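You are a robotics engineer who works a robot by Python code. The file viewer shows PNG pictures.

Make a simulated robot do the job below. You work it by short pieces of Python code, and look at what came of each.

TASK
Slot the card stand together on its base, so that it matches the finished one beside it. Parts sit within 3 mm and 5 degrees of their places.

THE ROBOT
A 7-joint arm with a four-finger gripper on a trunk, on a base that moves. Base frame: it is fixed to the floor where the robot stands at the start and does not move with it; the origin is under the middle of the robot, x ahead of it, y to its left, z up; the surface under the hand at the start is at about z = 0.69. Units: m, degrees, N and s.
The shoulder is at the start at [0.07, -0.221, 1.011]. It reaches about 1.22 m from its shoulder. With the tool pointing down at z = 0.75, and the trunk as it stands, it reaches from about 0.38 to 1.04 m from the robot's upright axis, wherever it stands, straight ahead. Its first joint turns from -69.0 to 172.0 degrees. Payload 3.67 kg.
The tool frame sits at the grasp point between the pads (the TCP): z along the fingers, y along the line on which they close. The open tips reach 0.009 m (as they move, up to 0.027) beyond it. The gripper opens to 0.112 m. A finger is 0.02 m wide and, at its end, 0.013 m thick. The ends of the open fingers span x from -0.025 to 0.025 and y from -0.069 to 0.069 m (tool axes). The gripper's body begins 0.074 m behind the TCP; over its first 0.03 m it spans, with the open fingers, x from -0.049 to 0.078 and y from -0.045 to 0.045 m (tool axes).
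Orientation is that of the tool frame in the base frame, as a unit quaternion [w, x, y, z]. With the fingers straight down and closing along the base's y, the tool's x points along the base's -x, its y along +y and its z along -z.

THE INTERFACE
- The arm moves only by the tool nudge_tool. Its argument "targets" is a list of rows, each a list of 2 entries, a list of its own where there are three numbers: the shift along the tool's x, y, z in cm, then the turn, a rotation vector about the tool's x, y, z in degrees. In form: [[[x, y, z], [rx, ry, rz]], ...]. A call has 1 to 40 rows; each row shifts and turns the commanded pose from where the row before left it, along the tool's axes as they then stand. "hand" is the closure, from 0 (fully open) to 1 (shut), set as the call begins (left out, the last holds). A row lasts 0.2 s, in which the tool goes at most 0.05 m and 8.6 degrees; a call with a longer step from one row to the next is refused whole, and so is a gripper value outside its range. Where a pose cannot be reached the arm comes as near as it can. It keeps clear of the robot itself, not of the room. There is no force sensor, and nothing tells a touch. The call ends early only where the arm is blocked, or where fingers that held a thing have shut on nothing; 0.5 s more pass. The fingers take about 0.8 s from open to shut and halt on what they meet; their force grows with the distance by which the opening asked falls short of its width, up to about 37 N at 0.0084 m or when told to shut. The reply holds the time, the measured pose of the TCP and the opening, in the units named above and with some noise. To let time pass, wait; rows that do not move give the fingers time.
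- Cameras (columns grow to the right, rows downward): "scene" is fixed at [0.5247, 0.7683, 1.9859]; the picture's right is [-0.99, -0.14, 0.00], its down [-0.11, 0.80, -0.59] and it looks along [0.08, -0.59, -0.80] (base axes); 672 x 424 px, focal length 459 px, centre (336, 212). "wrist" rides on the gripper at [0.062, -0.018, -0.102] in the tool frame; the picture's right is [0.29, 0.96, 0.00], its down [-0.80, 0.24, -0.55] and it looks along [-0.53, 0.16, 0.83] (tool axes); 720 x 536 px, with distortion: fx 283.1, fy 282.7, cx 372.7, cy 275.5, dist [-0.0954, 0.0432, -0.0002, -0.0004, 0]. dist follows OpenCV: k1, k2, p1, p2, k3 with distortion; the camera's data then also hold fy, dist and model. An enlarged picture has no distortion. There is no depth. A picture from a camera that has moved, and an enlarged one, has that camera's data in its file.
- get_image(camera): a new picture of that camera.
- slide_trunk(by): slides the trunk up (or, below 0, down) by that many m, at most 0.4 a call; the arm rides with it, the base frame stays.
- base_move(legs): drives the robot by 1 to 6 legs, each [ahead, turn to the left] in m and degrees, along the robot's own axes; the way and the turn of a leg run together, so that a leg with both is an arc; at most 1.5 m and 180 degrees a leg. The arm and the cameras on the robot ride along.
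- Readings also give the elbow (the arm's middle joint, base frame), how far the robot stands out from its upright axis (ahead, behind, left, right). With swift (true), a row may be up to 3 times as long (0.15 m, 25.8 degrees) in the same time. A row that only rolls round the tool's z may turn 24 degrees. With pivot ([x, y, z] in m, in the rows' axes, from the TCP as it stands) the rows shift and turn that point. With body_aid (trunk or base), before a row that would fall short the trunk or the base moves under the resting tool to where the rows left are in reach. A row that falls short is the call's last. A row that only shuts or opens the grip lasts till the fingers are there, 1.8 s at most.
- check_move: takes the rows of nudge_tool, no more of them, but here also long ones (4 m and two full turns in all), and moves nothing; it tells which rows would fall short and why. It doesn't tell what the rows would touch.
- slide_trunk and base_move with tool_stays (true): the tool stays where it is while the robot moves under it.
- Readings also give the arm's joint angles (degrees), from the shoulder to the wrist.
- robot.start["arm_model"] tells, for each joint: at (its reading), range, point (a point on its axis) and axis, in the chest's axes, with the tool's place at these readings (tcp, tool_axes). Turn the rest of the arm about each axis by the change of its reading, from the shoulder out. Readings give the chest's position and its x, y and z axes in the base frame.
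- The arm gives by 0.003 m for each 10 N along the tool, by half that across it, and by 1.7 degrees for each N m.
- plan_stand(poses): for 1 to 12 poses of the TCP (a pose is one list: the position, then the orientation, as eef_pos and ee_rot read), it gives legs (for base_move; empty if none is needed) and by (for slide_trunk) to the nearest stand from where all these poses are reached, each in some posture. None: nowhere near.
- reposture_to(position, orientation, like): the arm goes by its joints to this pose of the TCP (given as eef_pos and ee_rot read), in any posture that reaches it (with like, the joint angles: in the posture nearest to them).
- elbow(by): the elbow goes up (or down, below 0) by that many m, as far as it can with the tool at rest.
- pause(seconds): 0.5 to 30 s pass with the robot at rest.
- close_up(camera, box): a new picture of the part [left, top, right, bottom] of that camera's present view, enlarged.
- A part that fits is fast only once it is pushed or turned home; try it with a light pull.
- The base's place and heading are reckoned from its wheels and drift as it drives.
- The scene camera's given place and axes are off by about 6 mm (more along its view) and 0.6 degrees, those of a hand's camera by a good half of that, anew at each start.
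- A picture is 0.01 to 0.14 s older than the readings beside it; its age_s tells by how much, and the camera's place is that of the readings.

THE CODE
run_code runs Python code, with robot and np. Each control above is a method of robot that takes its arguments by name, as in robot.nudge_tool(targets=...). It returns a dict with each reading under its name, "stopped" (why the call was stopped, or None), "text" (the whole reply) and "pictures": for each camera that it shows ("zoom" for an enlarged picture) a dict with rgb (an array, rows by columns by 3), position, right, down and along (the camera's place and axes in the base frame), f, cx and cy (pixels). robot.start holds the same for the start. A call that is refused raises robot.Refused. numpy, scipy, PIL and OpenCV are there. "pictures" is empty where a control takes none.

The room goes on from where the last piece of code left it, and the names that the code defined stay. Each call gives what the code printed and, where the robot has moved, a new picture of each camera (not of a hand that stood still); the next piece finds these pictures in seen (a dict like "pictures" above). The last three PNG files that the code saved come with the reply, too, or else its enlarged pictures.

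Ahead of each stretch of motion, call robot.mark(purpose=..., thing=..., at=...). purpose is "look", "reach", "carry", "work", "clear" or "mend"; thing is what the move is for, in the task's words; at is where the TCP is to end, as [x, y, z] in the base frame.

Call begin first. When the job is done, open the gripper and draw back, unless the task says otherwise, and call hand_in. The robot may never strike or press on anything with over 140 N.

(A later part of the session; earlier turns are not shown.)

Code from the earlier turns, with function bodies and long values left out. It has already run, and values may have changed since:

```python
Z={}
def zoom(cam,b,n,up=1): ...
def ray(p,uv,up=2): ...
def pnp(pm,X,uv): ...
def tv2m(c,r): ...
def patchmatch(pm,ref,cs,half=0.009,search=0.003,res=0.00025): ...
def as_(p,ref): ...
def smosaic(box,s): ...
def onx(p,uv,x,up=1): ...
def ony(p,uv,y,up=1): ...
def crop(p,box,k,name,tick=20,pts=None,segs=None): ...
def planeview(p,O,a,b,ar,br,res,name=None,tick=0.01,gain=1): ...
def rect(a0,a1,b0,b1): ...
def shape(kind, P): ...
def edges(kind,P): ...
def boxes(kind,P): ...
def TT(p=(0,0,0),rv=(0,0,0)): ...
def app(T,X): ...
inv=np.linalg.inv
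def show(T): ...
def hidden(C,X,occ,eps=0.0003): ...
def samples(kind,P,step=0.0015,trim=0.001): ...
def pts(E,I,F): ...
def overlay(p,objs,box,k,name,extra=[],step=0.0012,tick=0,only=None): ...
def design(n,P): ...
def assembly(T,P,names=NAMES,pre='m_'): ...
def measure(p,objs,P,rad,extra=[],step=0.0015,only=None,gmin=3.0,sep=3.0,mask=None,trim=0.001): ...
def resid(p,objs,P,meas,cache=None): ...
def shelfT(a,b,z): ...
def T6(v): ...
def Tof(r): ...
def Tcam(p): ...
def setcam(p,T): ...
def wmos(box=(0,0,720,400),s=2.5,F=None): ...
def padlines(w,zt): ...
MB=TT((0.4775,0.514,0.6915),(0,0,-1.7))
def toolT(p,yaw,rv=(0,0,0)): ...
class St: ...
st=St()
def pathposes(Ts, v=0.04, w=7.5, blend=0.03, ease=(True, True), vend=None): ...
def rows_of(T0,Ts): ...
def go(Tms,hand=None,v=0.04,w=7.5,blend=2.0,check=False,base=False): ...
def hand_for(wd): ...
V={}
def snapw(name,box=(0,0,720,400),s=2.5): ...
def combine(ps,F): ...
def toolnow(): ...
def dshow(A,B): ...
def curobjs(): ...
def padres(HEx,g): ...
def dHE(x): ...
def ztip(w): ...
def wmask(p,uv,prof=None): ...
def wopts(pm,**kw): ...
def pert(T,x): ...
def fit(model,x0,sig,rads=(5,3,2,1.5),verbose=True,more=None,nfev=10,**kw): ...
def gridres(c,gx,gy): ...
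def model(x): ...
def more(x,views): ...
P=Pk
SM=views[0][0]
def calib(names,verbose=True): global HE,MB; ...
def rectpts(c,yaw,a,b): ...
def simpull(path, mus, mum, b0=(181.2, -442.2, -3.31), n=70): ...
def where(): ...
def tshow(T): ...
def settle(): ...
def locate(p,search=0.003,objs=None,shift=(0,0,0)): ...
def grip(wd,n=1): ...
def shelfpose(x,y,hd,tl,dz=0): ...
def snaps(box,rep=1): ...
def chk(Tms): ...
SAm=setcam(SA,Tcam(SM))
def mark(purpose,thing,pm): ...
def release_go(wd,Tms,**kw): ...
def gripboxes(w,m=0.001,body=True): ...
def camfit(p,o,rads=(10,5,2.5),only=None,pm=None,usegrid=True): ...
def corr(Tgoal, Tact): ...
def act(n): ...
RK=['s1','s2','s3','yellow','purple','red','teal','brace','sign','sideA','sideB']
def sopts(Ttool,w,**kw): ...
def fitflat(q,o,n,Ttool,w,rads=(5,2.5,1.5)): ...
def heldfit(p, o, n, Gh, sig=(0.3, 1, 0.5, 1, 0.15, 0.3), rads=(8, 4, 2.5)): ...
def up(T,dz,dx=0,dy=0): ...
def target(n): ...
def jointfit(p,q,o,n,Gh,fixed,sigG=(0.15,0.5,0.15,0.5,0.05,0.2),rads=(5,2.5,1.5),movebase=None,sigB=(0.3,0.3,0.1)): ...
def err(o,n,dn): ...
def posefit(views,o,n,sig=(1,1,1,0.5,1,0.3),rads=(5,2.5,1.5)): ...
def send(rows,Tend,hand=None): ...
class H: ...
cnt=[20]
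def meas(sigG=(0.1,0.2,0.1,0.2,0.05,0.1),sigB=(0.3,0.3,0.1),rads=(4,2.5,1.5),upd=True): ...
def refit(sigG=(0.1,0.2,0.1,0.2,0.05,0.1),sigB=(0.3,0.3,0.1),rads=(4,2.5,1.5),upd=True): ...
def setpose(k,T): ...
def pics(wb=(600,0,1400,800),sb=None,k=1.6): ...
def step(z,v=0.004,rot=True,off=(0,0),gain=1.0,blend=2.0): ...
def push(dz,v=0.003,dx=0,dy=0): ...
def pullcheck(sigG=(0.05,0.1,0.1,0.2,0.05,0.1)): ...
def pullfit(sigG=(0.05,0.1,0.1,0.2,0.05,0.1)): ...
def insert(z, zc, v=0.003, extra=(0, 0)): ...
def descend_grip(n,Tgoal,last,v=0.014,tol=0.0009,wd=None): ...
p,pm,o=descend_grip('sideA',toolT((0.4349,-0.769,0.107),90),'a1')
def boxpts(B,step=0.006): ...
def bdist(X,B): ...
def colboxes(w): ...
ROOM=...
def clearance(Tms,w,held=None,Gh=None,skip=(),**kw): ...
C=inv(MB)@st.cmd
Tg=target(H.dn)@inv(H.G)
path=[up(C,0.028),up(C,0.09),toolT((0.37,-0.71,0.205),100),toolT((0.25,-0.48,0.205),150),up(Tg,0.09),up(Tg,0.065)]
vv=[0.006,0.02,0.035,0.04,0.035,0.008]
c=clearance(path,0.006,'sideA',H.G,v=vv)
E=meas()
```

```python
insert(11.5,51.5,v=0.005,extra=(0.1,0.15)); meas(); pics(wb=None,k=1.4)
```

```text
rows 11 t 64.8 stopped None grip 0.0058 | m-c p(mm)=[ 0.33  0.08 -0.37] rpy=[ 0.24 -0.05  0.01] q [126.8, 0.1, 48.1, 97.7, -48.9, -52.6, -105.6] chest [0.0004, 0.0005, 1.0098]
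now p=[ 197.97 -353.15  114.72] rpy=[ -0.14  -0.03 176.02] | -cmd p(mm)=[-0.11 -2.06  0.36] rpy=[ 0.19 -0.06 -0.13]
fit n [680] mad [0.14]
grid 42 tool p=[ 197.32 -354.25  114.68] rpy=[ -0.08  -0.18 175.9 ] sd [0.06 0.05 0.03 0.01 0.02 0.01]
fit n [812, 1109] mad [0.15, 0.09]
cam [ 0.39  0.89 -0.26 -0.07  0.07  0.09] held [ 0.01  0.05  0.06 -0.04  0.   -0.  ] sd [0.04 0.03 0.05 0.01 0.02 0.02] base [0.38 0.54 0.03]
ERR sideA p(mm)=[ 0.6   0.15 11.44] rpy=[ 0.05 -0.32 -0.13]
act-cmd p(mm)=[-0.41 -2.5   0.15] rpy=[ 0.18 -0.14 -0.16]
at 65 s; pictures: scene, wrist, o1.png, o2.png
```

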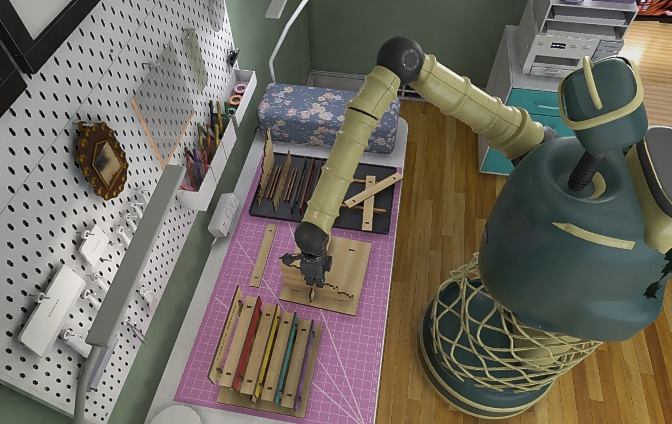

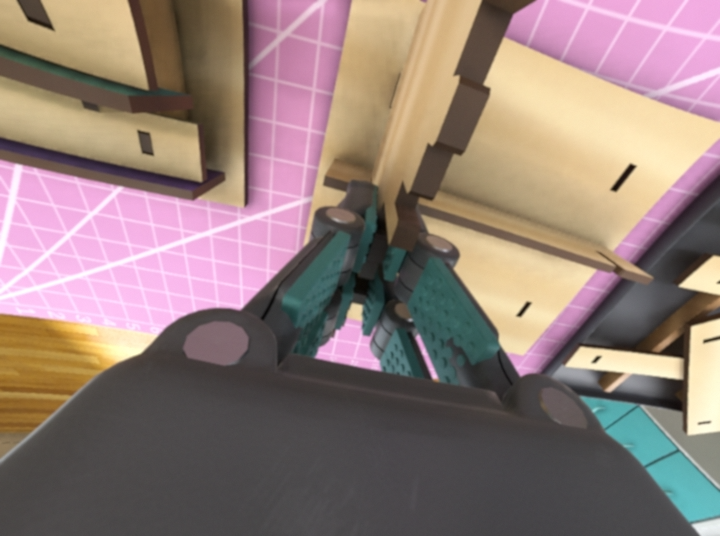

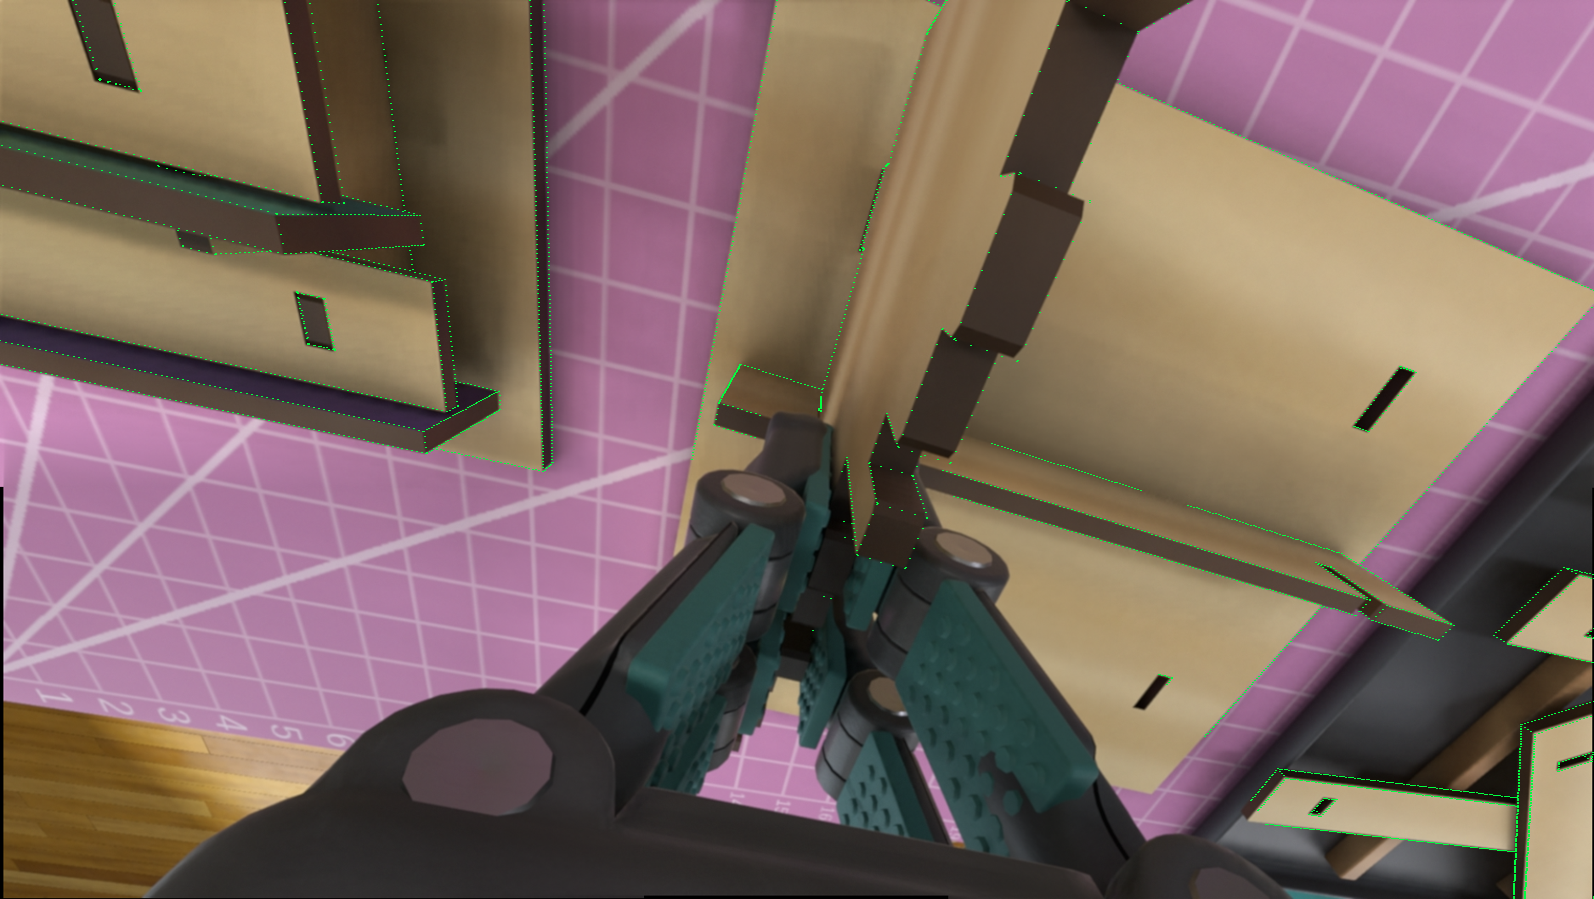

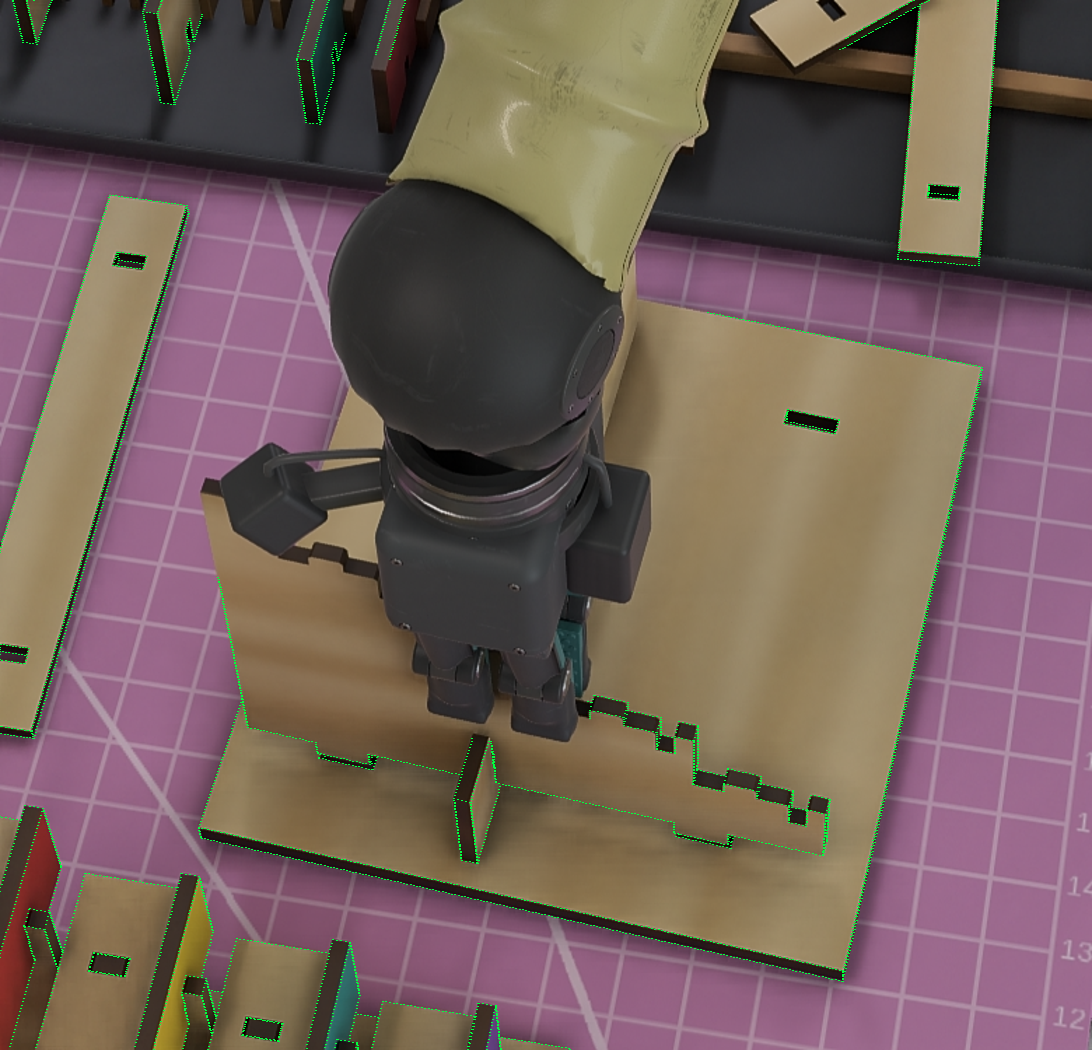

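```python
def insert(z,zc,v=0.003,extra=(0,0),yaw=True):
    Ta=act(H.last); C=inv(MB)@st.cmd; Tp=Ta@H.G; d=target(H.dn)[:3,3]-Tp[:3,3]; d[:2]+=np.array(extra)/1000
    dy=-np.degrees(np.arctan2(H.E[1,0],H.E[0,0])) if yaw else 0
    C=TT(Tp[:3,3])@TT(rv=(0,0,dy))@TT(-Tp[:3,3])@C
    go([TT(d+[0,0,zc/1000])@C,TT(d+[0,0,z/1000])@C],v=[0.0012,v],blend=1.0); settle()
insert(1.5,10.5); E=meas(sigG=(0.1,0.2,0.3,0.3,0.1,0.1))
if E[2,3]<0.004:
    push(-E[2,3]*1000-8); meas(sigG=(0.1,0.2,0.5,0.3,0.2,0.1))
pics(wb=None,k=1.4)
```

```text
rows 5 t 66.1 stopped None grip 0.0058 | m-c p(mm)=[-0.45 -0.55  1.28] rpy=[ 0.24 -0.05 -0.13] q [126.4, -0.2, 47.7, 97.8, -49.2, -51.8, -105.3] chest [0.0003, 0.0004, 1.0098]
now p=[ 197.99 -352.46  105.71] rpy=[ -0.07  -0.11 175.97] | -cmd p(mm)=[ 0.55 -1.3   1.3 ] rpy=[ 0.26 -0.15 -0.31]
fit n [647] mad [0.14]
grid 40 tool p=[ 197.7  -353.24  105.57] rpy=[ -0.23   0.12 175.96] sd [0.05 0.05 0.03 0.01 0.02 0.01]
fit n [805, 1121] mad [0.14, 0.09]
cam [-0.7  -0.15  0.12  0.05 -0.09 -0.  ] held [-0.05  0.2  -0.08 -0.12 -0.02 -0.04] sd [0.04 0.03 0.05 0.01 0.02 0.02] base [-0.45  0.04  0.06]
ERR sideA p(mm)=[0.41 0.14 2.62] rpy=[-0.12 -0.15 -0.18]
act-cmd p(mm)=[-0.23 -2.12  1.18] rpy=[ 0.15  0.   -0.32]
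rows 6 t 67.5 stopped None grip 0.0058 | m-c p(mm)=[-0.85 -0.94 10.  ] rpy=[ 0.59 -0.07 -0.24] q [126.1, -0.2, 47.5, 97.8, -49.3, -51.5, -105.4] chest [-0.001, -0.0002, 1.0097]
now p=[ 196.74 -352.5   103.99] rpy=[  0.15  -0.07 175.96] | -cmd p(mm)=[-0.71 -1.3  10.21] rpy=[ 0.48 -0.11 -0.32]
fit n [645] mad [0.14]
grid 37 tool p=[ 197.25 -353.58  102.64] rpy=[ -0.05   0.19 175.95] sd [0.05 0.05 0.03 0.01 0.01 0.01]
fit n [782, 1053] mad [0.15, 0.11]
cam [-0.29 -0.28  0.16  0.06 -0.07 -0.  ] held [-0.07  0.14  0.   -0.08 -0.1  -0.03] sd [0.06 0.05 0.06 0.02 0.03 0.02] base [-0.09  0.02  0.03]
ERR sideA p(mm)=[ 0.27 -0.15 -0.24] rpy=[-0.01  0.05 -0.19]
act-cmd p(mm)=[-0.31 -2.57  8.92] rpy=[ 0.34  0.09 -0.33]
at 68 s; pictures: scene, wrist, o1.png, o2.png
```

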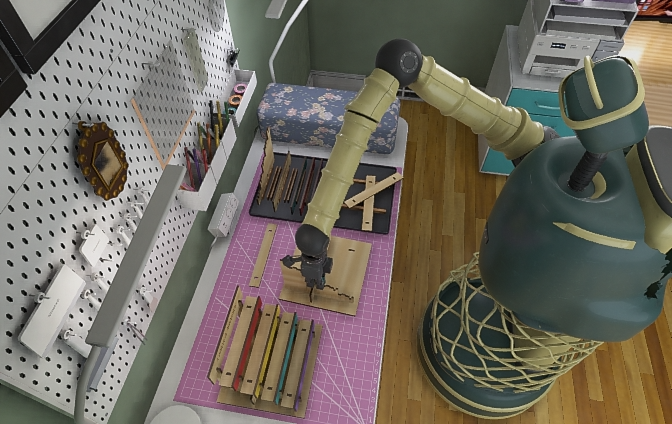

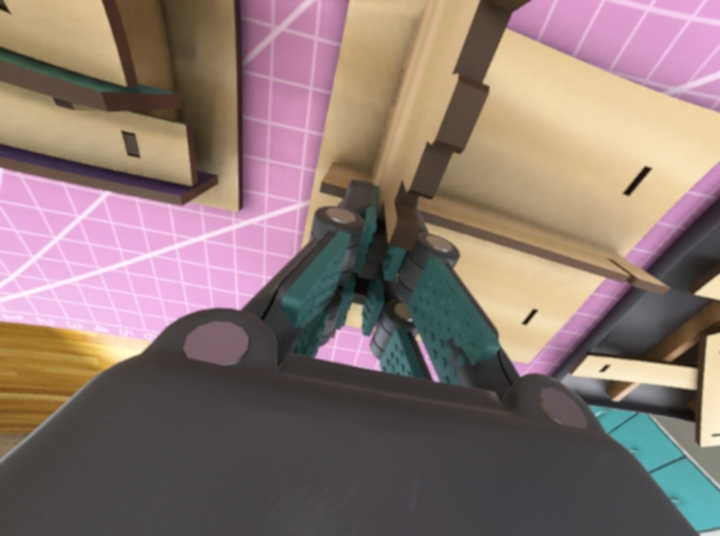

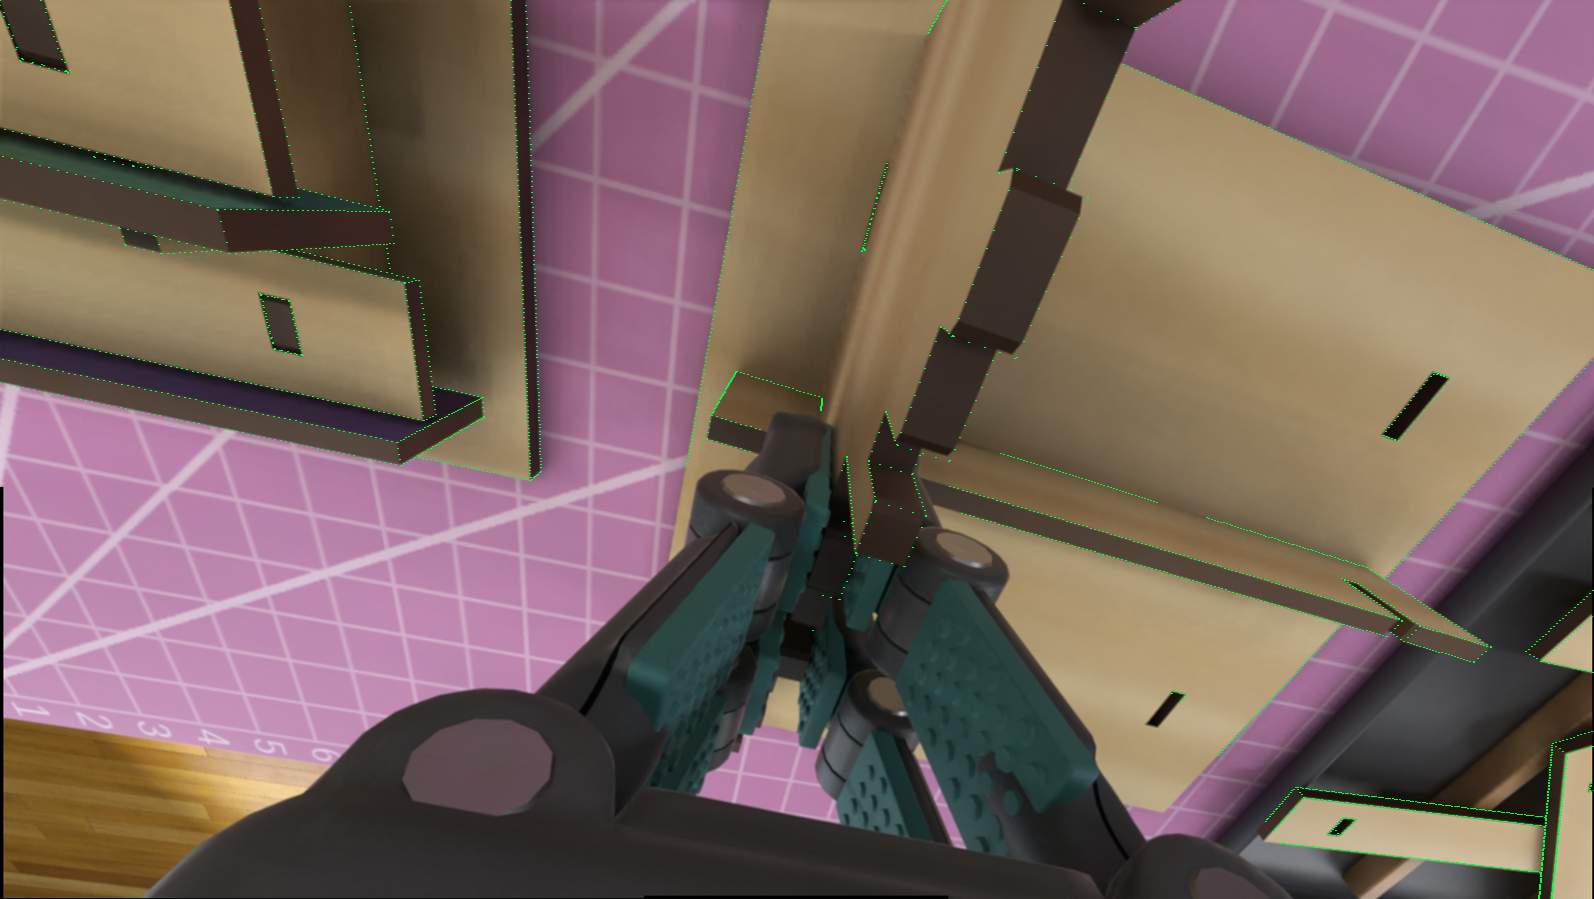

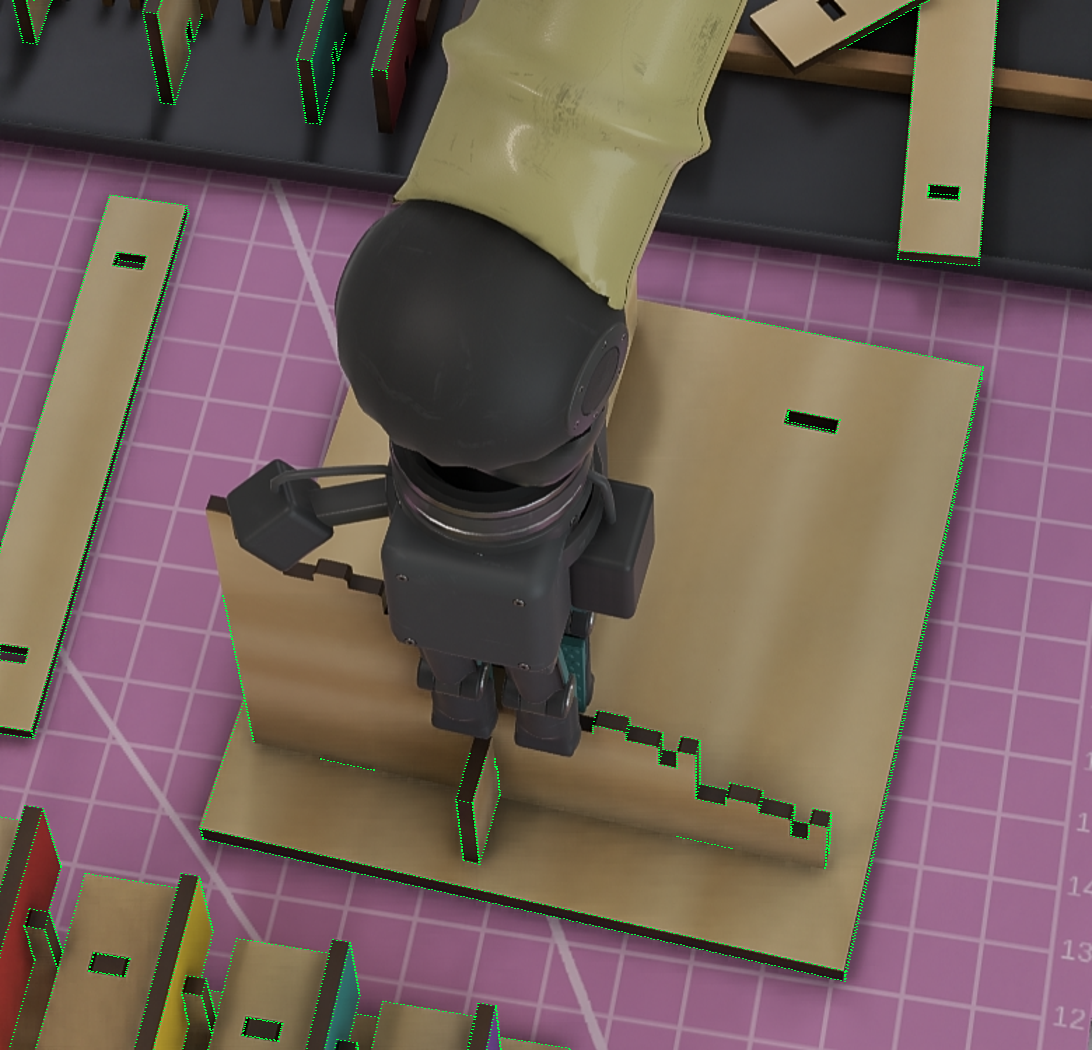

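```python
push(10.5,v=0.004); pullcheck(); pics(wb=None,k=1.0)
```

```text
rows 5 t 68.6 stopped None grip 0.0058 | m-c p(mm)=[ 0.25 -0.35  0.8 ] rpy=[ 0.47 -0.06 -0.24] q [126.4, -0.2, 47.6, 97.9, -49.2, -51.6, -105.4] chest [-0.0004, -0.0001, 1.01]
now p=[ 197.33 -353.06  104.83] rpy=[ -0.11  -0.01 175.98] | -cmd p(mm)=[-0.14 -1.88  0.55] rpy=[ 0.22 -0.04 -0.29]
grid 39 [0.05 0.03]
fit n [763, 1101] mad [0.14, 0.09]
held [ 0.   -0.42  0.06  0.35 -0.02  0.01] BASE moved [ 0.09 -0.12 -0.13  0.02 -0.22  0.01] sd [0.02 0.03 0.06 0.02 0.02 0.01]
ERR sideA p(mm)=[ 0.35 -0.31  0.69] rpy=[ 0.2   0.15 -0.14]
tool p=[ 196.99 -354.25  103.66] rpy=[ -0.1   -0.01 176.02] act-cmd p(mm)=[-0.41 -3.07 -0.63] rpy=[ 0.23 -0.04 -0.25]
at 69 s; pictures: scene, wrist, o1.png, o2.png
```

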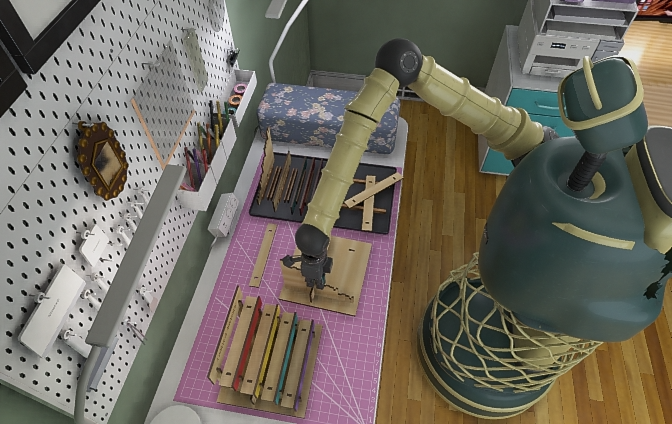

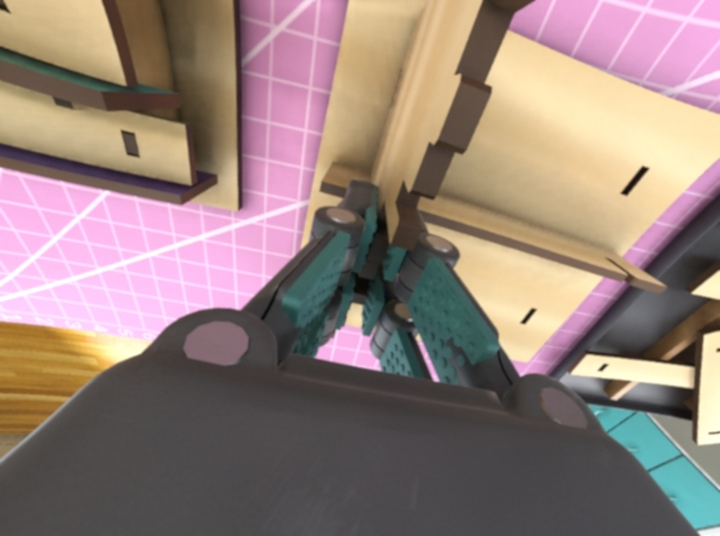

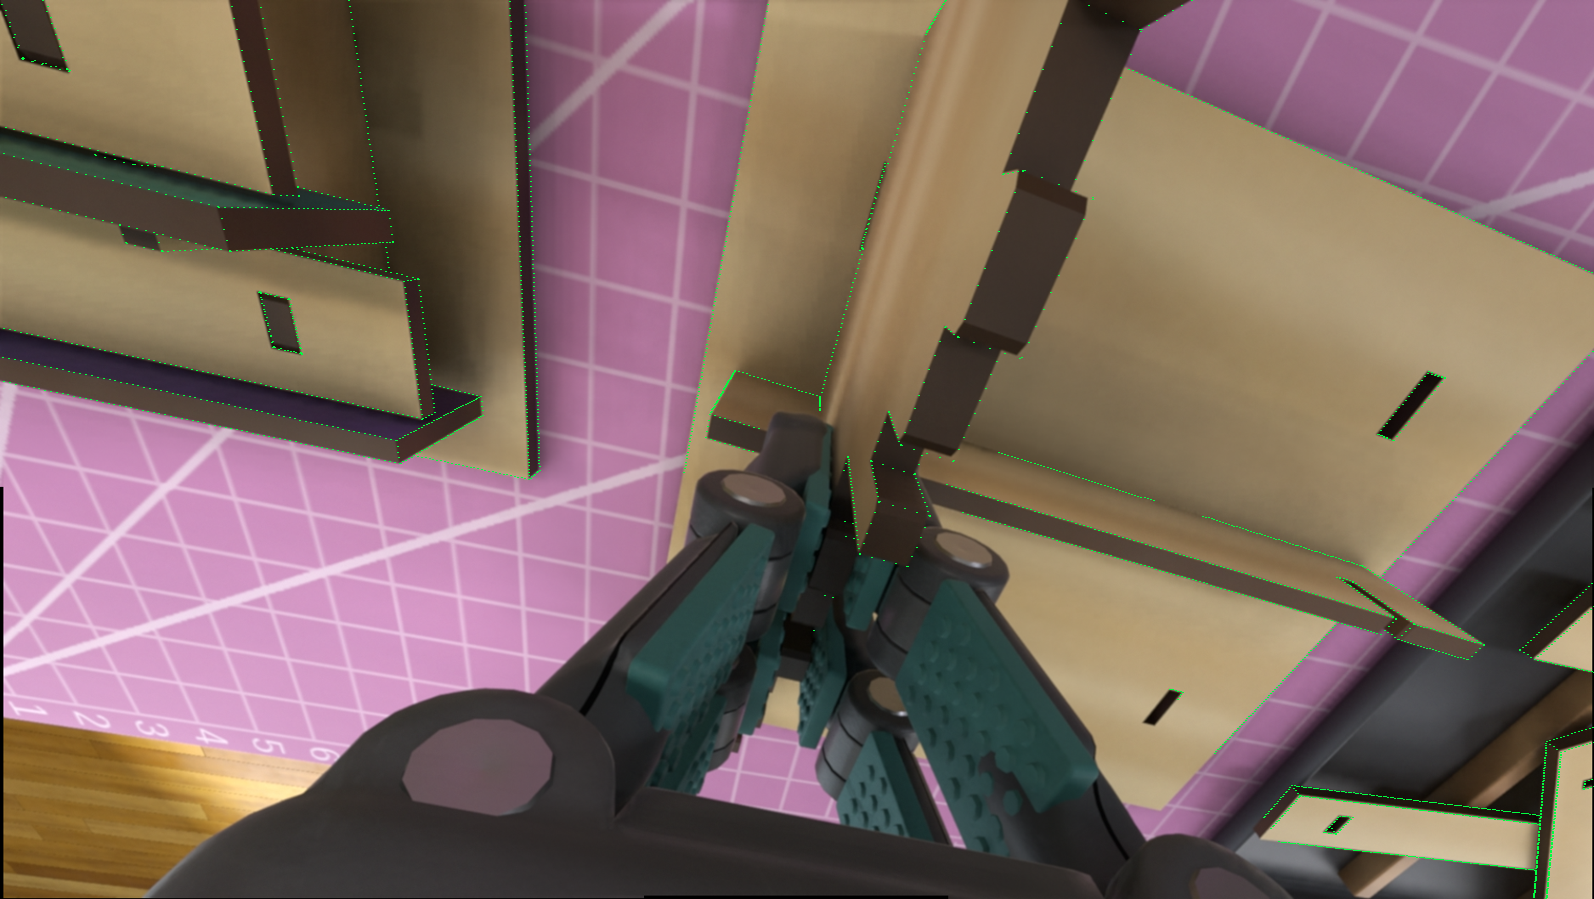

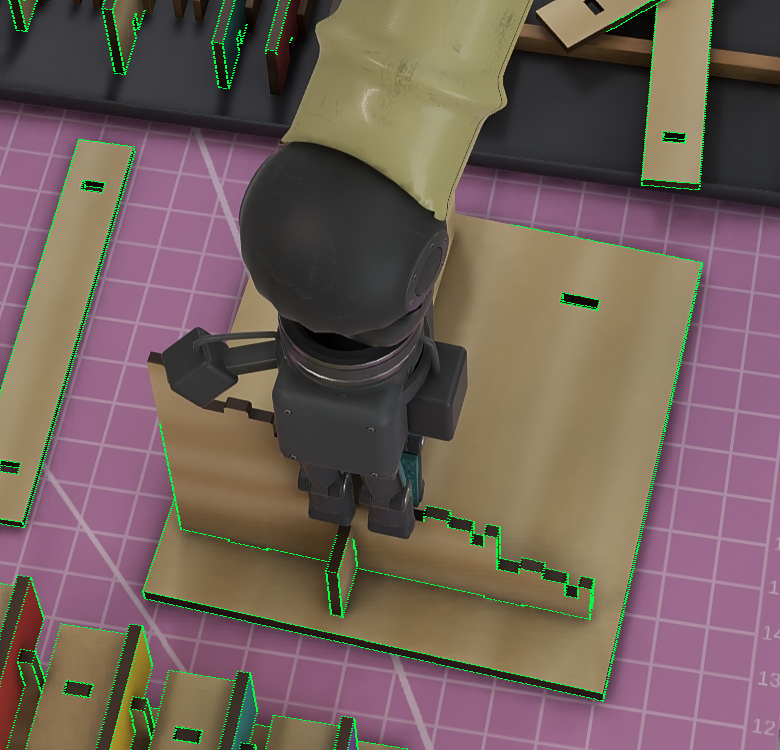

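```python
push(-5.0)
mark('clear','side plate',(0.19,-0.354,0.19)); grip(0.016)
setpose('sideA',target('sideL')); H.placed.append('sideA'); H.fixed.append('sideA')
A1=setcam(V['a1'],V['a1']['Tm']); W1=setcam(V['w1'],V['w1']['Tm']); WW=setcam(Z['w_wall'],V['w0']['Tm'])
for x in (0.58,0.59,0.6):
    print(x,'scene',onx(SAm,(305,1180),x)[2].round(4),onx(SAm,(555,595),x)[2].round(4),'w0',onx(WW,(425,263),x)[2].round(4),'a1',onx(A1,(3/0.85,670/0.85),x),onx(A1,(3/0.85,775/0.85),x),'w1',onx(W1,(165,880),x),onx(W1,(320,935),x))
# wrist ball radius from the scene zoom
g=setcam(Z['g1'],Tcam(SM)); nm=[k for k in V if k.endswith('c')][-1]; c=app(act(nm),[0,0,-0.2215])
for uv in[(523,335),(560,258),(545,410)]:
    o_,d_=ray(g,uv,2); print('ball r',np.linalg.norm(np.cross(c-o_,d_)))
print('body',ony(g,(552,515),c[1]+0.02,2))
crop(W1,(0,800,500,1058),2.5,'o1.png',50);
```

```text
rows 4 t 69.5 stopped None grip 0.0058 | m-c p(mm)=[-0.35 -0.65  3.8 ] rpy=[ 0.24 -0.16 -0.13] q [126.3, -0.4, 47.4, 97.9, -49.2, -51.5, -105.3] chest [-0.0009, -0.0002, 1.0103]
now p=[ 196.51 -352.33  102.7 ] rpy=[ -0.1   -0.13 175.94] | -cmd p(mm)=[-0.93 -1.12  3.41] rpy=[ 0.23 -0.16 -0.34]
rows 1 t 70.1 stopped None grip 0.0158 | m-c p(mm)=[-0.95 -0.55  1.1 ] rpy=[ 0.24 -0.16 -0.13] q [126.2, -0.5, 47.3, 97.9, -49.3, -51.3, -105.2] chest [-0.0005, -0.0001, 1.0101]
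0.58 scene 0.1794 0.1822 w0 0.1714 a1 [ 0.58   -0.7147  0.1726] [ 0.58   -0.6938  0.1807] w1 [ 0.58   -1.0038  0.1714] [ 0.58   -0.9406  0.1717]
0.59 scene 0.1591 0.162 w0 0.1652 a1 [ 0.59   -0.7059  0.1656] [ 0.59   -0.6834  0.1743] w1 [ 0.59   -1.0079  0.1657] [ 0.59   -0.9431  0.166 ]
0.6 scene 0.1389 0.1418 w0 0.159 a1 [ 0.6    -0.6971  0.1586] [ 0.6    -0.6729  0.1679] w1 [ 0.6    -1.0119  0.16  ] [ 0.6    -0.9455  0.1602]
ball r 0.04267306041262421
ball r 0.04255120204889626
ball r 0.04477766069630295
body [ 0.4742 -0.7496  0.2404]
at 70 s; pictures: scene, wrist, o1.png
```

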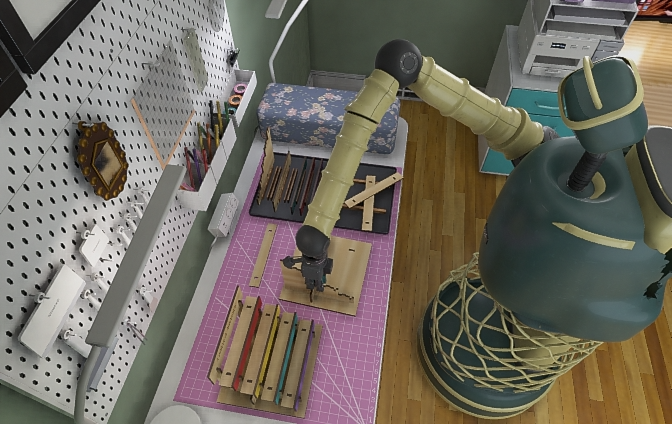

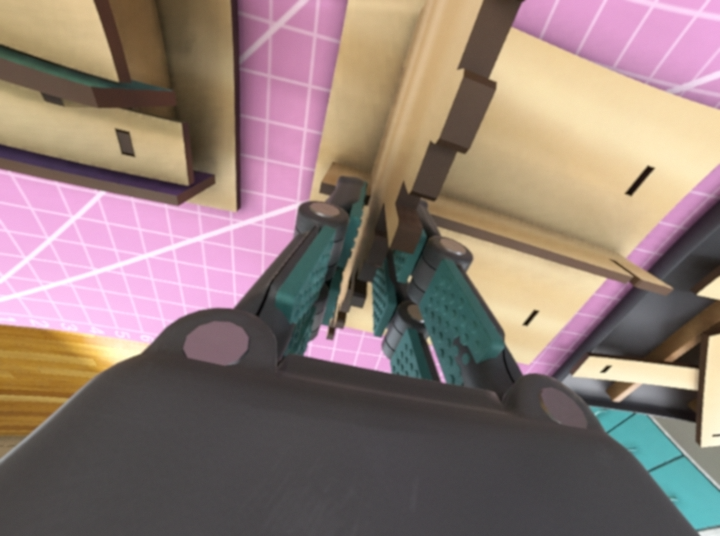

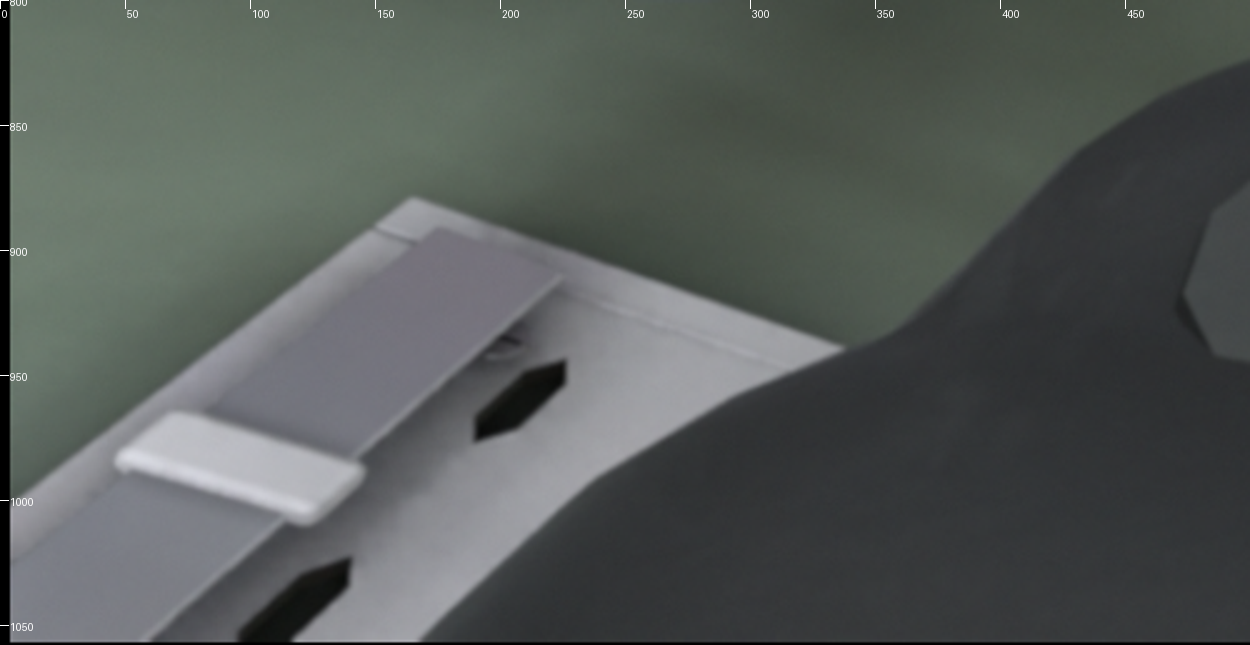

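```python
planeview(A1,[0,0,0.024],[1,0,0],[0,1,0],(0.355,0.395),(-0.85,-0.81),0.00006,'o2.png',tick=0.002)
p=snapw('r1'); o=curobjs(); pm=camfit(p,o,only=['base','brace']); q=snaps(H.box)
T=posefit([(pm,wopts(pm,k=3,sep=5,trim=0.0017)),(q,sopts(act('r1'),0.016,trim=0.0015))],o,'sideA',sig=(0.5,0.5,0.3,1,0.2,0.3),rads=(7,4,2,1)); setpose('sideA',T); o=curobjs(); err(o,'sideA','sideL')
overlay(pm,o,None,0.85,'o1.png',extra=wopts(pm)['extra']);
```

```text
fit n [646] mad [0.14]
grid 38 tool p=[ 196.31 -353.55   99.87] rpy=[ -0.3    0.15 176.03] sd [0.05 0.05 0.03 0.01 0.01 0.01]
fit n [176, 278] mad [0.24, 0.19]
sideA d [-0.55  0.29  0.11 -0.06  0.34 -0.18] sd [0.05 0.03 0.05 0.02 0.02 0.01]
ERR sideA p(mm)=[-0.56  0.26  0.11] rpy=[-0.08  0.33 -0.18]
at 70 s; pictures: o2.png, o1.png
```

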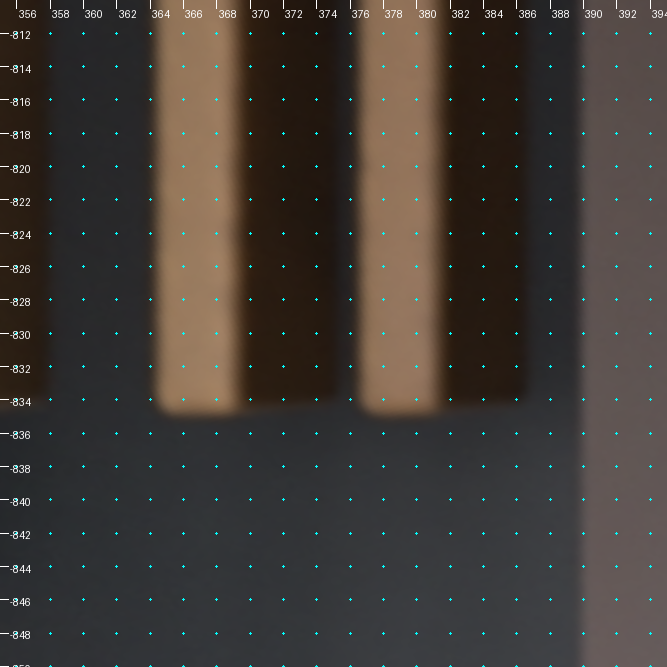

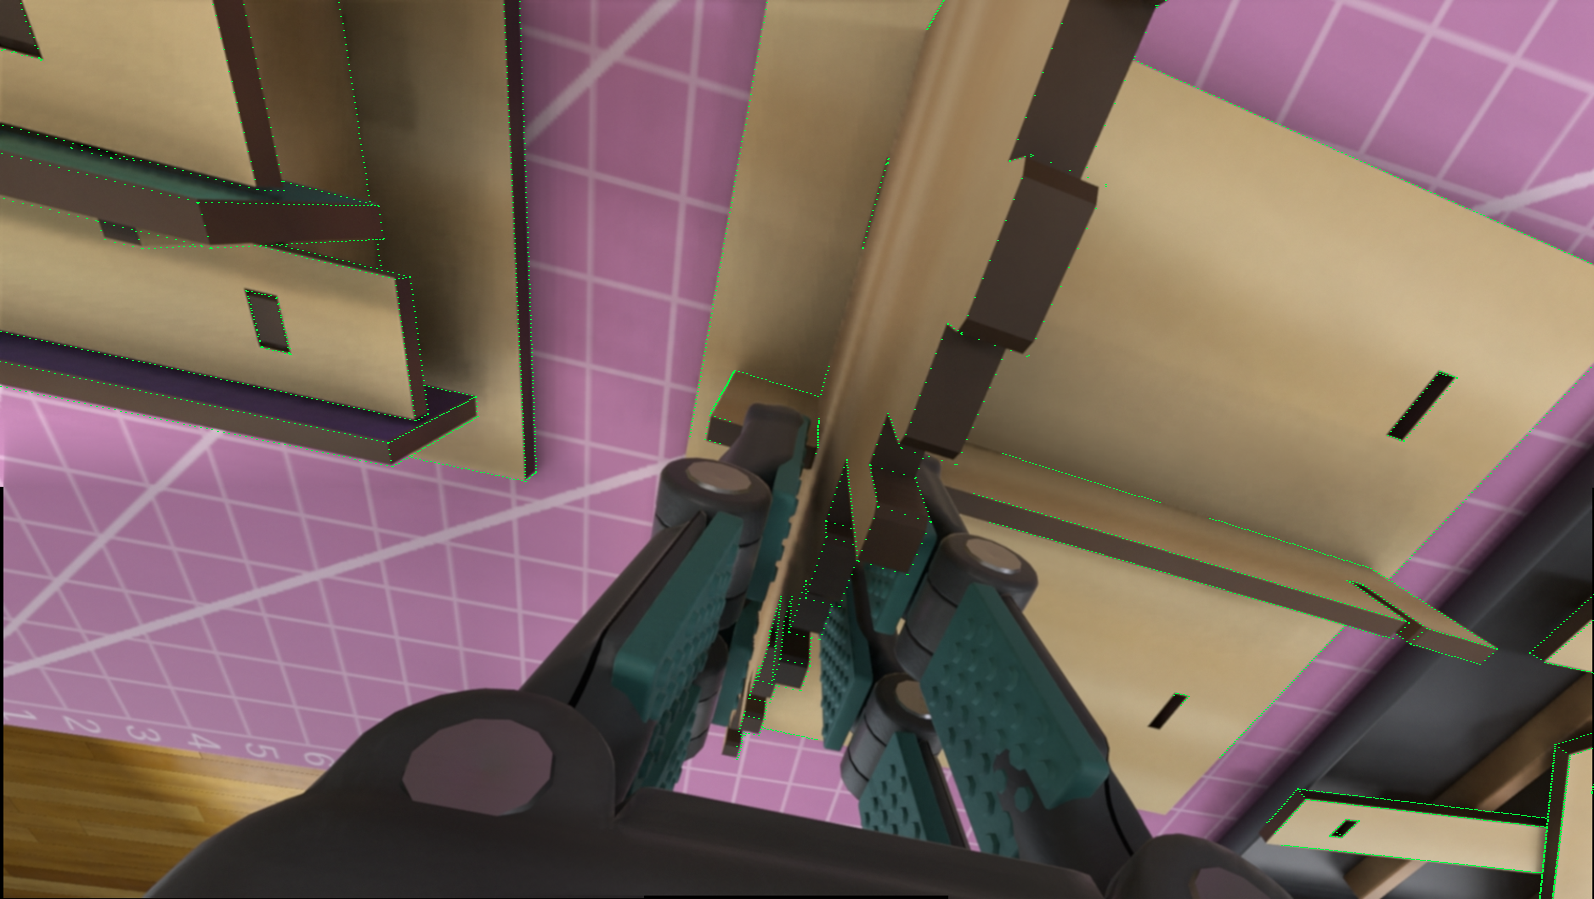

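```python
ROOM['holders'][0,0,0]=0.512
LE=TT((0.4659,0,0.014))@TT(rv=(0,-1.6,0))@TT((-0.4659,0,-0.014))
C=inv(MB)@st.cmd
path=[up(C,0.055,-0.004),toolT((0.2,-0.42,0.19),170),toolT((0.40,-0.72,0.185),96),LE@toolT((0.462,-0.759,0.172),90),LE@toolT((0.4659,-0.765,0.157),90)]; vv=[0.02,0.035,0.04,0.02,0.008]
c=clearance(path,0.016,v=vv); go(path,v=vv,check=True)
if c>0.002:
    mark('reach','side plate',(0.4635,-0.769,0.107)); go(path,v=vv); settle()
    p=snapw('b1'); o=curobjs(); pm=camfit(p,o,only=RK); overlay(pm,o,None,0.85,'o1.png',extra=wopts(pm)['extra']); print(tshow(path[-1]))
    zoom('scene',[180,50,360,164],'g1',2);
```

```text
rows 23 clear: [(('hand', 'sideA'), 2.7, 0), (('hand', 'holders'), 7.8, 22), (('hand', 'sideB'), 7.9, 22), (('hand', 'brace'), 18.6, 0)]
23 every row is in reach
rows 23 t 75.1 stopped None grip 0.0158 | m-c p(mm)=[-0.82 -1.18  1.73] rpy=[-0.03  0.04  0.1 ] q [125.9, 18.1, 22.8, 72.7, -34.0, -60.1, -70.5] chest [0.0006, -0.0004, 1.0119]
now p=[ 460.97 -766.38  158.73] rpy=[-0.18 -1.4  89.85] | -cmd p(mm)=[-0.98 -1.34  1.79] rpy=[-0.17  0.21 -0.15]
fit n [2233] mad [0.23]
grid 11 tool p=[ 460.99 -766.91  158.66] rpy=[-0.13 -1.28 89.87] sd [0.02 0.02 0.04 0.01 0.01 0.01]
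p=[ 461.91 -765.    156.94] rpy=[ 0.  -1.6 90. ]
g1 {'f': 1708.0, 'cx': 581.5, 'cy': 602.5, 'rgb': (424, 672, 3)}
at 75 s; pictures: scene, wrist, o1.png, g1.png
```

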